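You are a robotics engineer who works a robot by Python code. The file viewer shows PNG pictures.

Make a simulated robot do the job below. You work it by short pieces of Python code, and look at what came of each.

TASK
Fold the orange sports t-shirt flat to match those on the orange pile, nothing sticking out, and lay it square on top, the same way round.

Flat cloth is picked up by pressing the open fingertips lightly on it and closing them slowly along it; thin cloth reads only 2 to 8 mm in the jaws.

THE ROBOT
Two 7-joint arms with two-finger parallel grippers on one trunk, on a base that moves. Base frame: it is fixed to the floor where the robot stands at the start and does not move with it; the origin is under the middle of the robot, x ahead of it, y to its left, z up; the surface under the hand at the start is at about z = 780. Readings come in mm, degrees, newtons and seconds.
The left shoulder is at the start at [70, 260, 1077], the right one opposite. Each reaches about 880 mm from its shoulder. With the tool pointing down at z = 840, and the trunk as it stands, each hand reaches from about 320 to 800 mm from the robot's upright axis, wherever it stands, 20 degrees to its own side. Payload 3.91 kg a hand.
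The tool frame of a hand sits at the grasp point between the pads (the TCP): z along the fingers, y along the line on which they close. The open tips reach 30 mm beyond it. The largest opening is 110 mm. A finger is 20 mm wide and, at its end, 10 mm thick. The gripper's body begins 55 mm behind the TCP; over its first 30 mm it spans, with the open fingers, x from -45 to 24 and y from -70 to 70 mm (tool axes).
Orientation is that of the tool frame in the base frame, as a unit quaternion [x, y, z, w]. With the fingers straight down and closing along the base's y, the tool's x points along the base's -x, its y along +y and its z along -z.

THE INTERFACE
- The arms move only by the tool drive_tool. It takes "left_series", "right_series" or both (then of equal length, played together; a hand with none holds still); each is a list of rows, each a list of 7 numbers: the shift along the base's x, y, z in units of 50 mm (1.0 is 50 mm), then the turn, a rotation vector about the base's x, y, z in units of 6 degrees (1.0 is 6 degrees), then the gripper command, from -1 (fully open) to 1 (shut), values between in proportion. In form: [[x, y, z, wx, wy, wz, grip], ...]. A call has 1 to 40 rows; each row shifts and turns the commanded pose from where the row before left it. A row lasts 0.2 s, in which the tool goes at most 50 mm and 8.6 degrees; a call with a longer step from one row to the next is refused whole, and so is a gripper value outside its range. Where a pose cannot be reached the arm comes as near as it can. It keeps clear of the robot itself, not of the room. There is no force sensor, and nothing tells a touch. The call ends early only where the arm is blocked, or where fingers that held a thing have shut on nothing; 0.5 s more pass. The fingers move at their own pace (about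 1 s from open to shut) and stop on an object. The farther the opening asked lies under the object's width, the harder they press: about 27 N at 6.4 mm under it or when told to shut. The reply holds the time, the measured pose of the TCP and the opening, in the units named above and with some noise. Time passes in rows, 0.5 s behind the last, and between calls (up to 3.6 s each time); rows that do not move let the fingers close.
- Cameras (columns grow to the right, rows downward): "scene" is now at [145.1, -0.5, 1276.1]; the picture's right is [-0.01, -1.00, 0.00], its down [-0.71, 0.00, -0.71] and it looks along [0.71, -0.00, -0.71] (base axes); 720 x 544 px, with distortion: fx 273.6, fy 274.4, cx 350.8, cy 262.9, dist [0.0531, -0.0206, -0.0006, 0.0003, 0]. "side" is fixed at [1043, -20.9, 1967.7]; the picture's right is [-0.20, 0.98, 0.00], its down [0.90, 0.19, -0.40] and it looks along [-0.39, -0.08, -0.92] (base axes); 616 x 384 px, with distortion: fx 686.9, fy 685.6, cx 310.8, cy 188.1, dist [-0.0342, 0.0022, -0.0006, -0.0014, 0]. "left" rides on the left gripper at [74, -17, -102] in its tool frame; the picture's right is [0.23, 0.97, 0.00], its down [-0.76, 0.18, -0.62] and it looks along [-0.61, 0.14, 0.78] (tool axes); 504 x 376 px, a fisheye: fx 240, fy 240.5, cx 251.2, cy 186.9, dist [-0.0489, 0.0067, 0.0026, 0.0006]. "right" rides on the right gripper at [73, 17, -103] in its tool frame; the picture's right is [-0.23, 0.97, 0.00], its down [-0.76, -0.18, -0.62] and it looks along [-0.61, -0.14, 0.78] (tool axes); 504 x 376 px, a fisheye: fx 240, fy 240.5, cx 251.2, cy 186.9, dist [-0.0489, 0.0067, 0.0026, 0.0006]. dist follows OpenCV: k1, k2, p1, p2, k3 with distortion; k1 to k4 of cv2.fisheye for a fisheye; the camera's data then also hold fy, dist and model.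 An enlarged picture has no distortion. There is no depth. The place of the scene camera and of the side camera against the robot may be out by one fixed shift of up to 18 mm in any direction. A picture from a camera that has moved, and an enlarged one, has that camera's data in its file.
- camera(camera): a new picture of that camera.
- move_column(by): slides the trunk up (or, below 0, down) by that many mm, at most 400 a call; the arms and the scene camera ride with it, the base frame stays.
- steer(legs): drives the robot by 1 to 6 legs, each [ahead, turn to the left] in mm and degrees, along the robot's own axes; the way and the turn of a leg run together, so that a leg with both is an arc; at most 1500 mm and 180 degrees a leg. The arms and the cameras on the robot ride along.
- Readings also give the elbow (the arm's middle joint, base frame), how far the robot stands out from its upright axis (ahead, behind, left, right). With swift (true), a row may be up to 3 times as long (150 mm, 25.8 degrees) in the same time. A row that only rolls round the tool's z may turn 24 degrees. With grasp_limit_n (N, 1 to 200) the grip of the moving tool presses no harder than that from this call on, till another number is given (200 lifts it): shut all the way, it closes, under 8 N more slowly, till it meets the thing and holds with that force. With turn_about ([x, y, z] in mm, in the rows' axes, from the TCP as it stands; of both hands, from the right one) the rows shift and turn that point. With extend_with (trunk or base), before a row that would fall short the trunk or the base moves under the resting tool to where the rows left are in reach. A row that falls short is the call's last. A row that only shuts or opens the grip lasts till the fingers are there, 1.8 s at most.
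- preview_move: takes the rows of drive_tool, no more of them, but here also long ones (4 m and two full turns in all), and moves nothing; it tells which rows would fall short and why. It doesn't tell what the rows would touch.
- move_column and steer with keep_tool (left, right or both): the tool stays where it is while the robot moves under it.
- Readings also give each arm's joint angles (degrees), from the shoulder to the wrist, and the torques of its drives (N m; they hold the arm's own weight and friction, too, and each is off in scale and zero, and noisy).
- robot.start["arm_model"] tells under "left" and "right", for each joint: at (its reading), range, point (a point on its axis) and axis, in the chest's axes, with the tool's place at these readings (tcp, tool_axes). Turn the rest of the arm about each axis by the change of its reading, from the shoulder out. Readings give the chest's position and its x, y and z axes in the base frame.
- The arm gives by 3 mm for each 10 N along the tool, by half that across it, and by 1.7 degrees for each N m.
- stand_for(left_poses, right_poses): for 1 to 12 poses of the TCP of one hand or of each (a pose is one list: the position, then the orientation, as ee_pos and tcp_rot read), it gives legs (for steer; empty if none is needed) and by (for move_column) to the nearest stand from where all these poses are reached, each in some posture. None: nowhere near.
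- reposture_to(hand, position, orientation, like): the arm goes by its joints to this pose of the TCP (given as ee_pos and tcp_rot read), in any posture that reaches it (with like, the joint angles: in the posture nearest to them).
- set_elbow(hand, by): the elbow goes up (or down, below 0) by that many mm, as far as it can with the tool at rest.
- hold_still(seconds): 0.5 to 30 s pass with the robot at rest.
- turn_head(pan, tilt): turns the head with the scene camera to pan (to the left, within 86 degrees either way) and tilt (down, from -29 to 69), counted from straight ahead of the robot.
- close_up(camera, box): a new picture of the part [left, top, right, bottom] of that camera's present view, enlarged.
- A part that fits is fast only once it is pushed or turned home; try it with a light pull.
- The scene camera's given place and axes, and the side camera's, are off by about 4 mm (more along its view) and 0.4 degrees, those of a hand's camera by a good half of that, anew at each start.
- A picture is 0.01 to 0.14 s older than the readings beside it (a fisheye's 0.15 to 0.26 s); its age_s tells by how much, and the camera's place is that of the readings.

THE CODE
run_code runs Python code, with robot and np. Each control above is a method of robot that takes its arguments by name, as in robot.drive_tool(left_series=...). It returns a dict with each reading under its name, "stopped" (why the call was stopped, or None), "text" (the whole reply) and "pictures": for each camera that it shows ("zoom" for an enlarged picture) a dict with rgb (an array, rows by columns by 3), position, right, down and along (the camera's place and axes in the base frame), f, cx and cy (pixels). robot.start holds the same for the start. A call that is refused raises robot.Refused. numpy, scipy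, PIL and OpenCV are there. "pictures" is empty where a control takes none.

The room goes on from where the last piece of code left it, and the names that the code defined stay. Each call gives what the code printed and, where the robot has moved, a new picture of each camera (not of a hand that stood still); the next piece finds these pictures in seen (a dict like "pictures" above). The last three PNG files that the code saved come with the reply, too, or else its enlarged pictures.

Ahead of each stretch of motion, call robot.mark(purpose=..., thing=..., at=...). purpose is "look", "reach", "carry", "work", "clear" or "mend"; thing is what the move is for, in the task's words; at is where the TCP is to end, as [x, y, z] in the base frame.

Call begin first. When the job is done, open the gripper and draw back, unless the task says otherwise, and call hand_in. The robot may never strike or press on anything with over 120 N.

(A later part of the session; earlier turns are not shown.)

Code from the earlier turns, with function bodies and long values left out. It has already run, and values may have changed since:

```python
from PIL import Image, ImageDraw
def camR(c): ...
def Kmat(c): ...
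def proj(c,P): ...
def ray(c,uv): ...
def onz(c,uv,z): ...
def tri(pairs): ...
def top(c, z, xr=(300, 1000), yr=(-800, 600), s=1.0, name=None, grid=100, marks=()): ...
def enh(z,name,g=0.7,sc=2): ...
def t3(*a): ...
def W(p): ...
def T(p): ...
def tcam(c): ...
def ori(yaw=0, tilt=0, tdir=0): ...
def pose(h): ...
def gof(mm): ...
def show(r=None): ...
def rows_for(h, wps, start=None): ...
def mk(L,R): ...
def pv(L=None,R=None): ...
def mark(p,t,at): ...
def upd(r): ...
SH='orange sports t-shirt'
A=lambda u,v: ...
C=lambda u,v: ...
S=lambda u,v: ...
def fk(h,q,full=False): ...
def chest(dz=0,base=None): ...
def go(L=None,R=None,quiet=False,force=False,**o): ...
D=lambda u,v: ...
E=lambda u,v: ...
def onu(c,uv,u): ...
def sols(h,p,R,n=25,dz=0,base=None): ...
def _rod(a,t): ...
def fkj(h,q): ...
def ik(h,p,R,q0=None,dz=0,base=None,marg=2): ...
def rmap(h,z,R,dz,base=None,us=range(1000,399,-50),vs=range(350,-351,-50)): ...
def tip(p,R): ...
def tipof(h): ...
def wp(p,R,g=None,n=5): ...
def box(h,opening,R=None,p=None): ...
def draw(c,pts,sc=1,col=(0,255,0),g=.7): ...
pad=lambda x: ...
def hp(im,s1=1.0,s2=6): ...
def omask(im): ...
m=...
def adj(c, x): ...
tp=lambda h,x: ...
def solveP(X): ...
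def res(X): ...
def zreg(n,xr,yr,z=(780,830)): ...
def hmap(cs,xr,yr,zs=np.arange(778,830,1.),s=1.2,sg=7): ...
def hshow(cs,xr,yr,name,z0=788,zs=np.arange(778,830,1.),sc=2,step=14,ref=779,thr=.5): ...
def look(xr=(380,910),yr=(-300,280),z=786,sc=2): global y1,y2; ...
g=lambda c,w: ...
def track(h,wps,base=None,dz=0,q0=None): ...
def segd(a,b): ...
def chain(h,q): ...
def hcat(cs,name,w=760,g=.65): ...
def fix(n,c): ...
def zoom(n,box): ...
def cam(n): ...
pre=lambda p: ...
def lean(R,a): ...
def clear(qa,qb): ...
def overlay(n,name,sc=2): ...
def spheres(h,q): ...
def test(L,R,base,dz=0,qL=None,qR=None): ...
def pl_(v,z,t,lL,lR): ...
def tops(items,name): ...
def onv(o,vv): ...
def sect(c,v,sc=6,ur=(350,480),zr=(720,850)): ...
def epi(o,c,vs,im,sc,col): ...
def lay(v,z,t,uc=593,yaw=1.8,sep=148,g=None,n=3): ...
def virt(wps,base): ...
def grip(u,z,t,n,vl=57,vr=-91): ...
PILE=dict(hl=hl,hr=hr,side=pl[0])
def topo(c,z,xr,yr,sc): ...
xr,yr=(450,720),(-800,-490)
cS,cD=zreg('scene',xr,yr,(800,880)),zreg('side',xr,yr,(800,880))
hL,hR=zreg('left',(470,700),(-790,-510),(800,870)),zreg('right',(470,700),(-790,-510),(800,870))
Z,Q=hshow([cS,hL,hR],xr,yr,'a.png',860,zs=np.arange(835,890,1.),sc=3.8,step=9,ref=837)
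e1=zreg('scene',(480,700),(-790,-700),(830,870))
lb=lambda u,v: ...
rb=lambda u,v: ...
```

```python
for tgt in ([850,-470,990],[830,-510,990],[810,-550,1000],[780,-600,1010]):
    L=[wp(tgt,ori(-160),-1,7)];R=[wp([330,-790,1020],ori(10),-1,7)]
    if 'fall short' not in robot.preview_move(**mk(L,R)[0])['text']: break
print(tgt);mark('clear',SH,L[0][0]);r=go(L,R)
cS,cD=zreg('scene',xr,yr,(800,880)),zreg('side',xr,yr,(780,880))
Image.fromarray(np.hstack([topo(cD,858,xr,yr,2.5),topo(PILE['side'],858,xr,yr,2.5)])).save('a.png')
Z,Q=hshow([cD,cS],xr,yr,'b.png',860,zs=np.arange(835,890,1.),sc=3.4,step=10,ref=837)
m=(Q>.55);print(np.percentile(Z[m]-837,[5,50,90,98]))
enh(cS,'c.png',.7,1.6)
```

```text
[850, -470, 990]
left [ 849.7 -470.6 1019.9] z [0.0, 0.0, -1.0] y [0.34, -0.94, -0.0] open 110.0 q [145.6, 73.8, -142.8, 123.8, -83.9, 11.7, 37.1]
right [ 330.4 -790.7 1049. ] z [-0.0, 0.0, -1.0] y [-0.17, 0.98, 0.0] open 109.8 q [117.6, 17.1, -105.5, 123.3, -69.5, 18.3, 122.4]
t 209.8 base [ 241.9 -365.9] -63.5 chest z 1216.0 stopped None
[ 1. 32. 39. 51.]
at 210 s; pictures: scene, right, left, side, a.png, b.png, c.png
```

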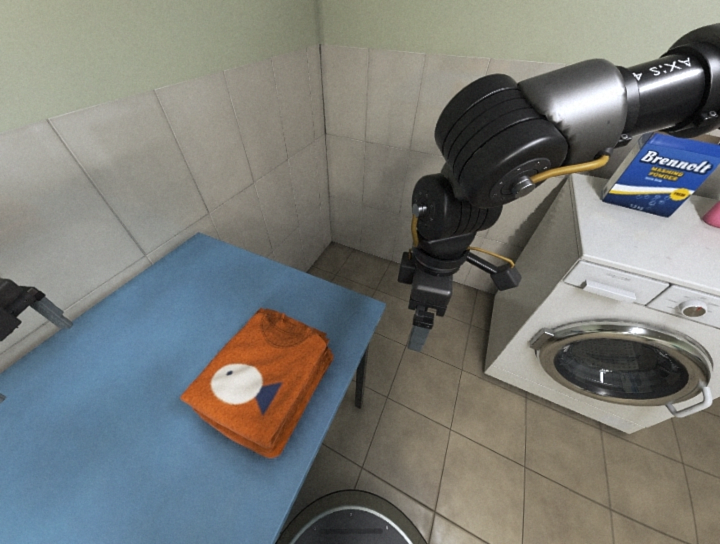

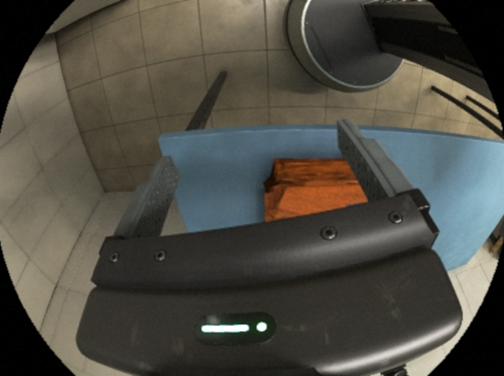

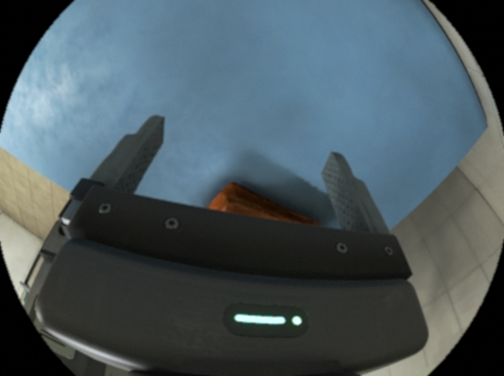

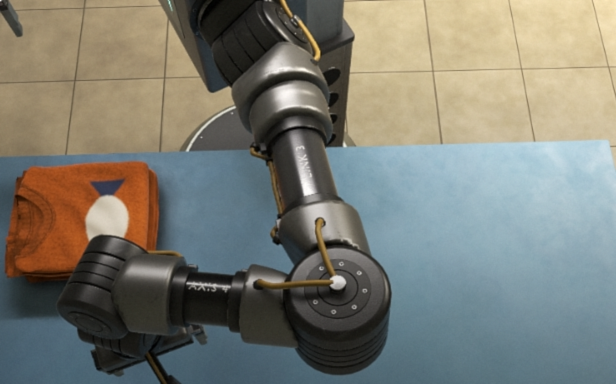

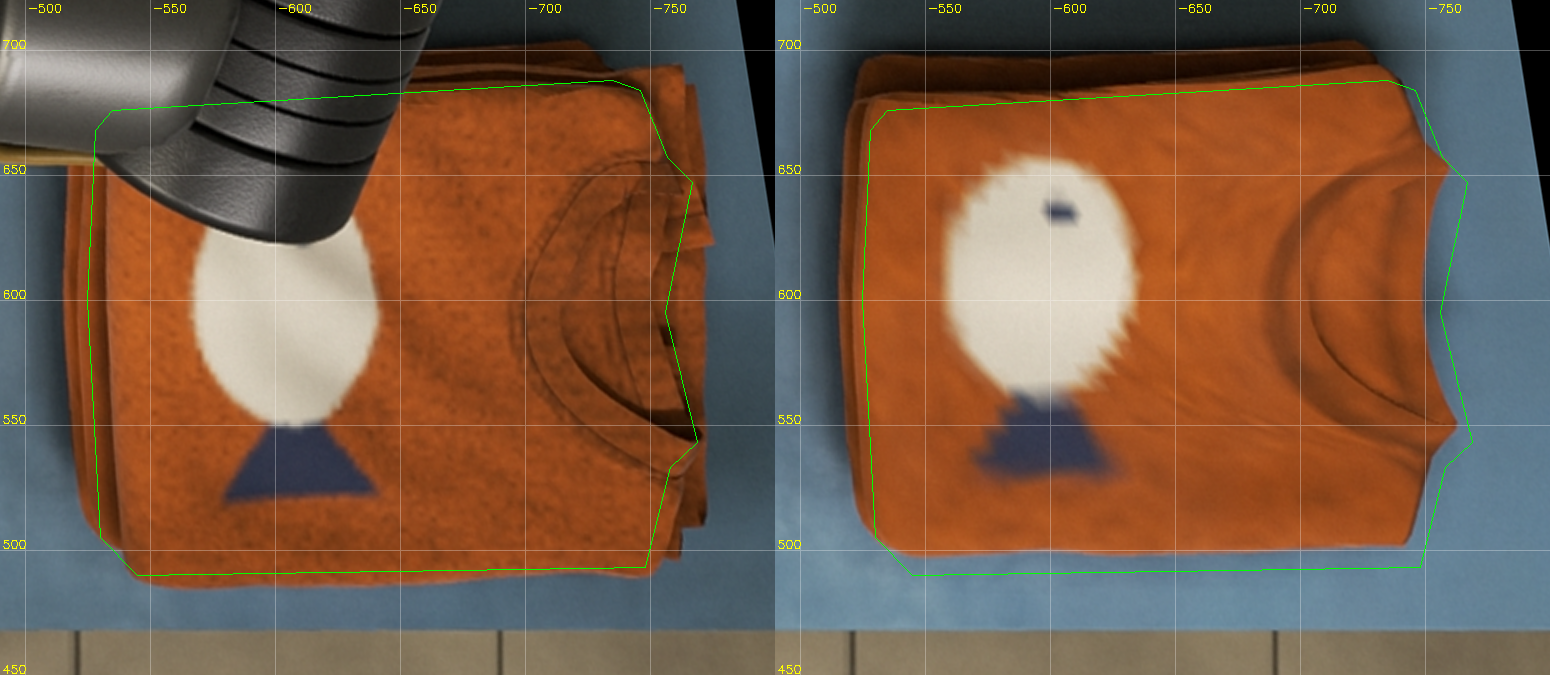

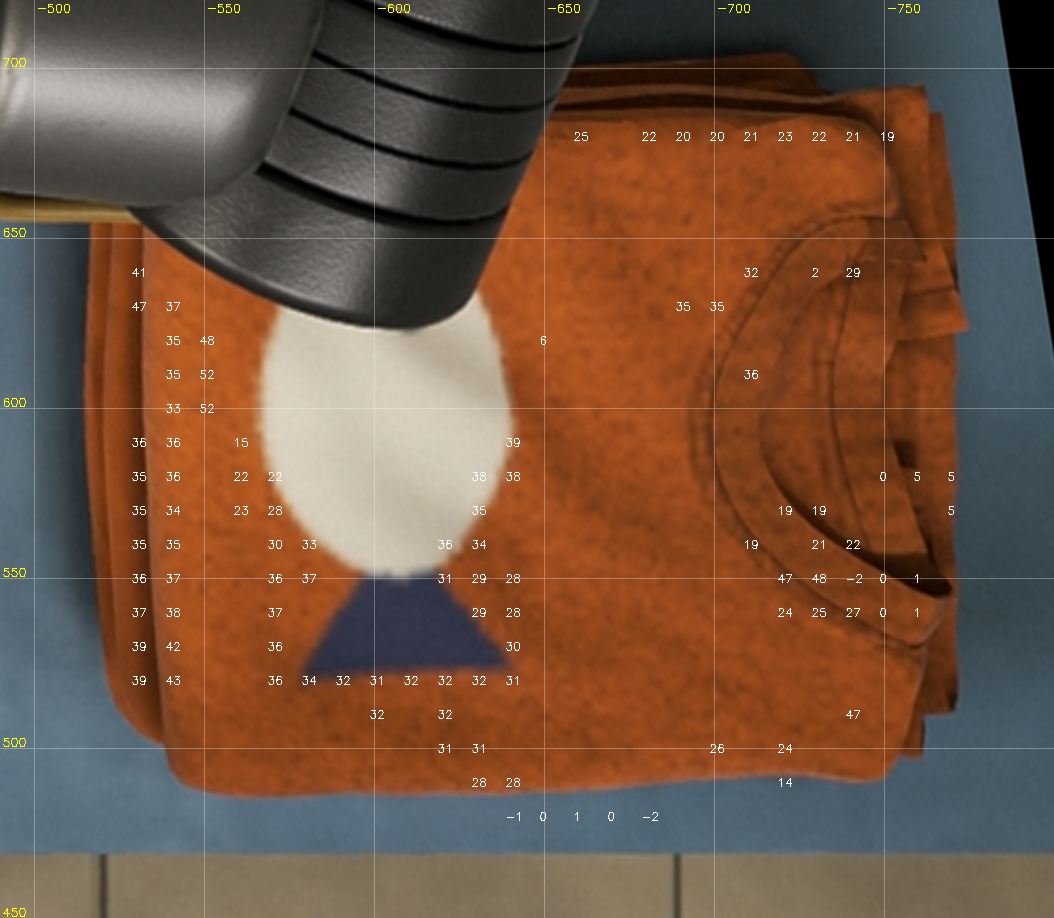

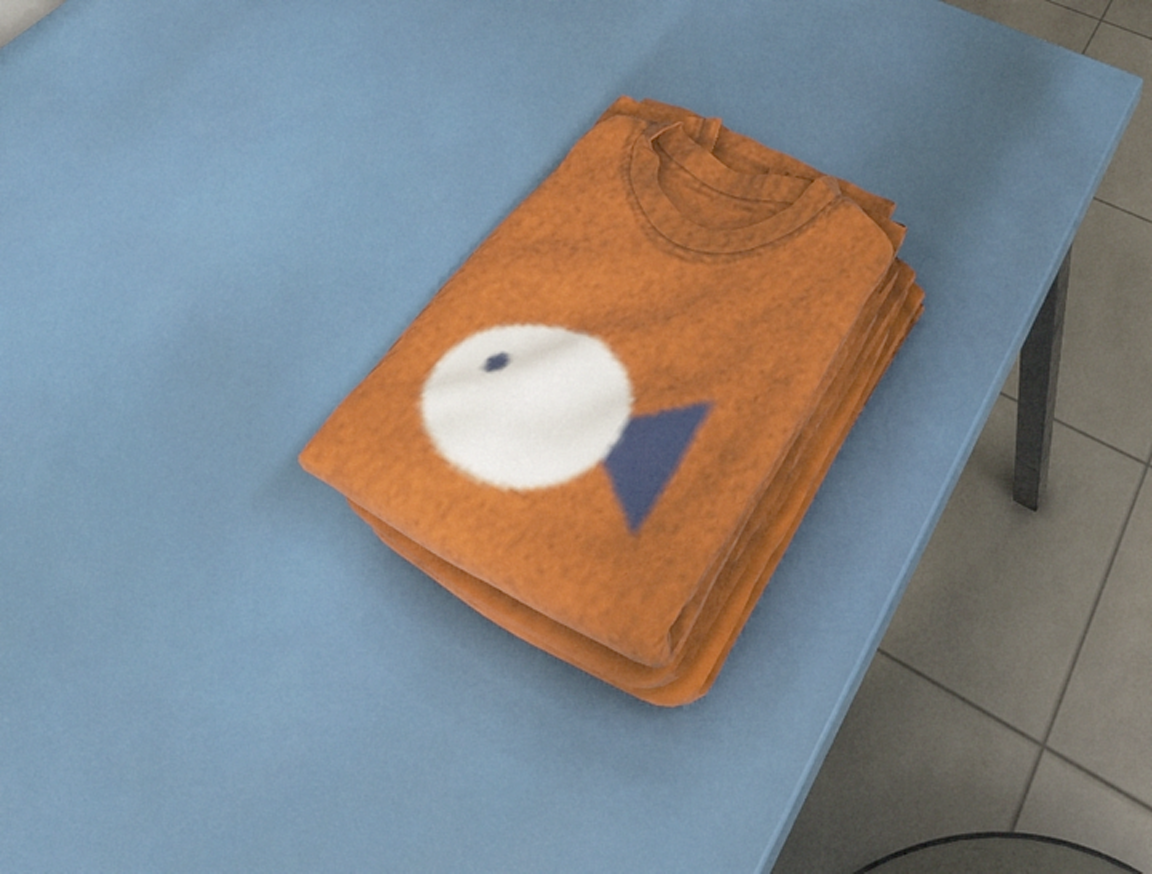

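Request:
hand_in()

```text
Handed in.
```

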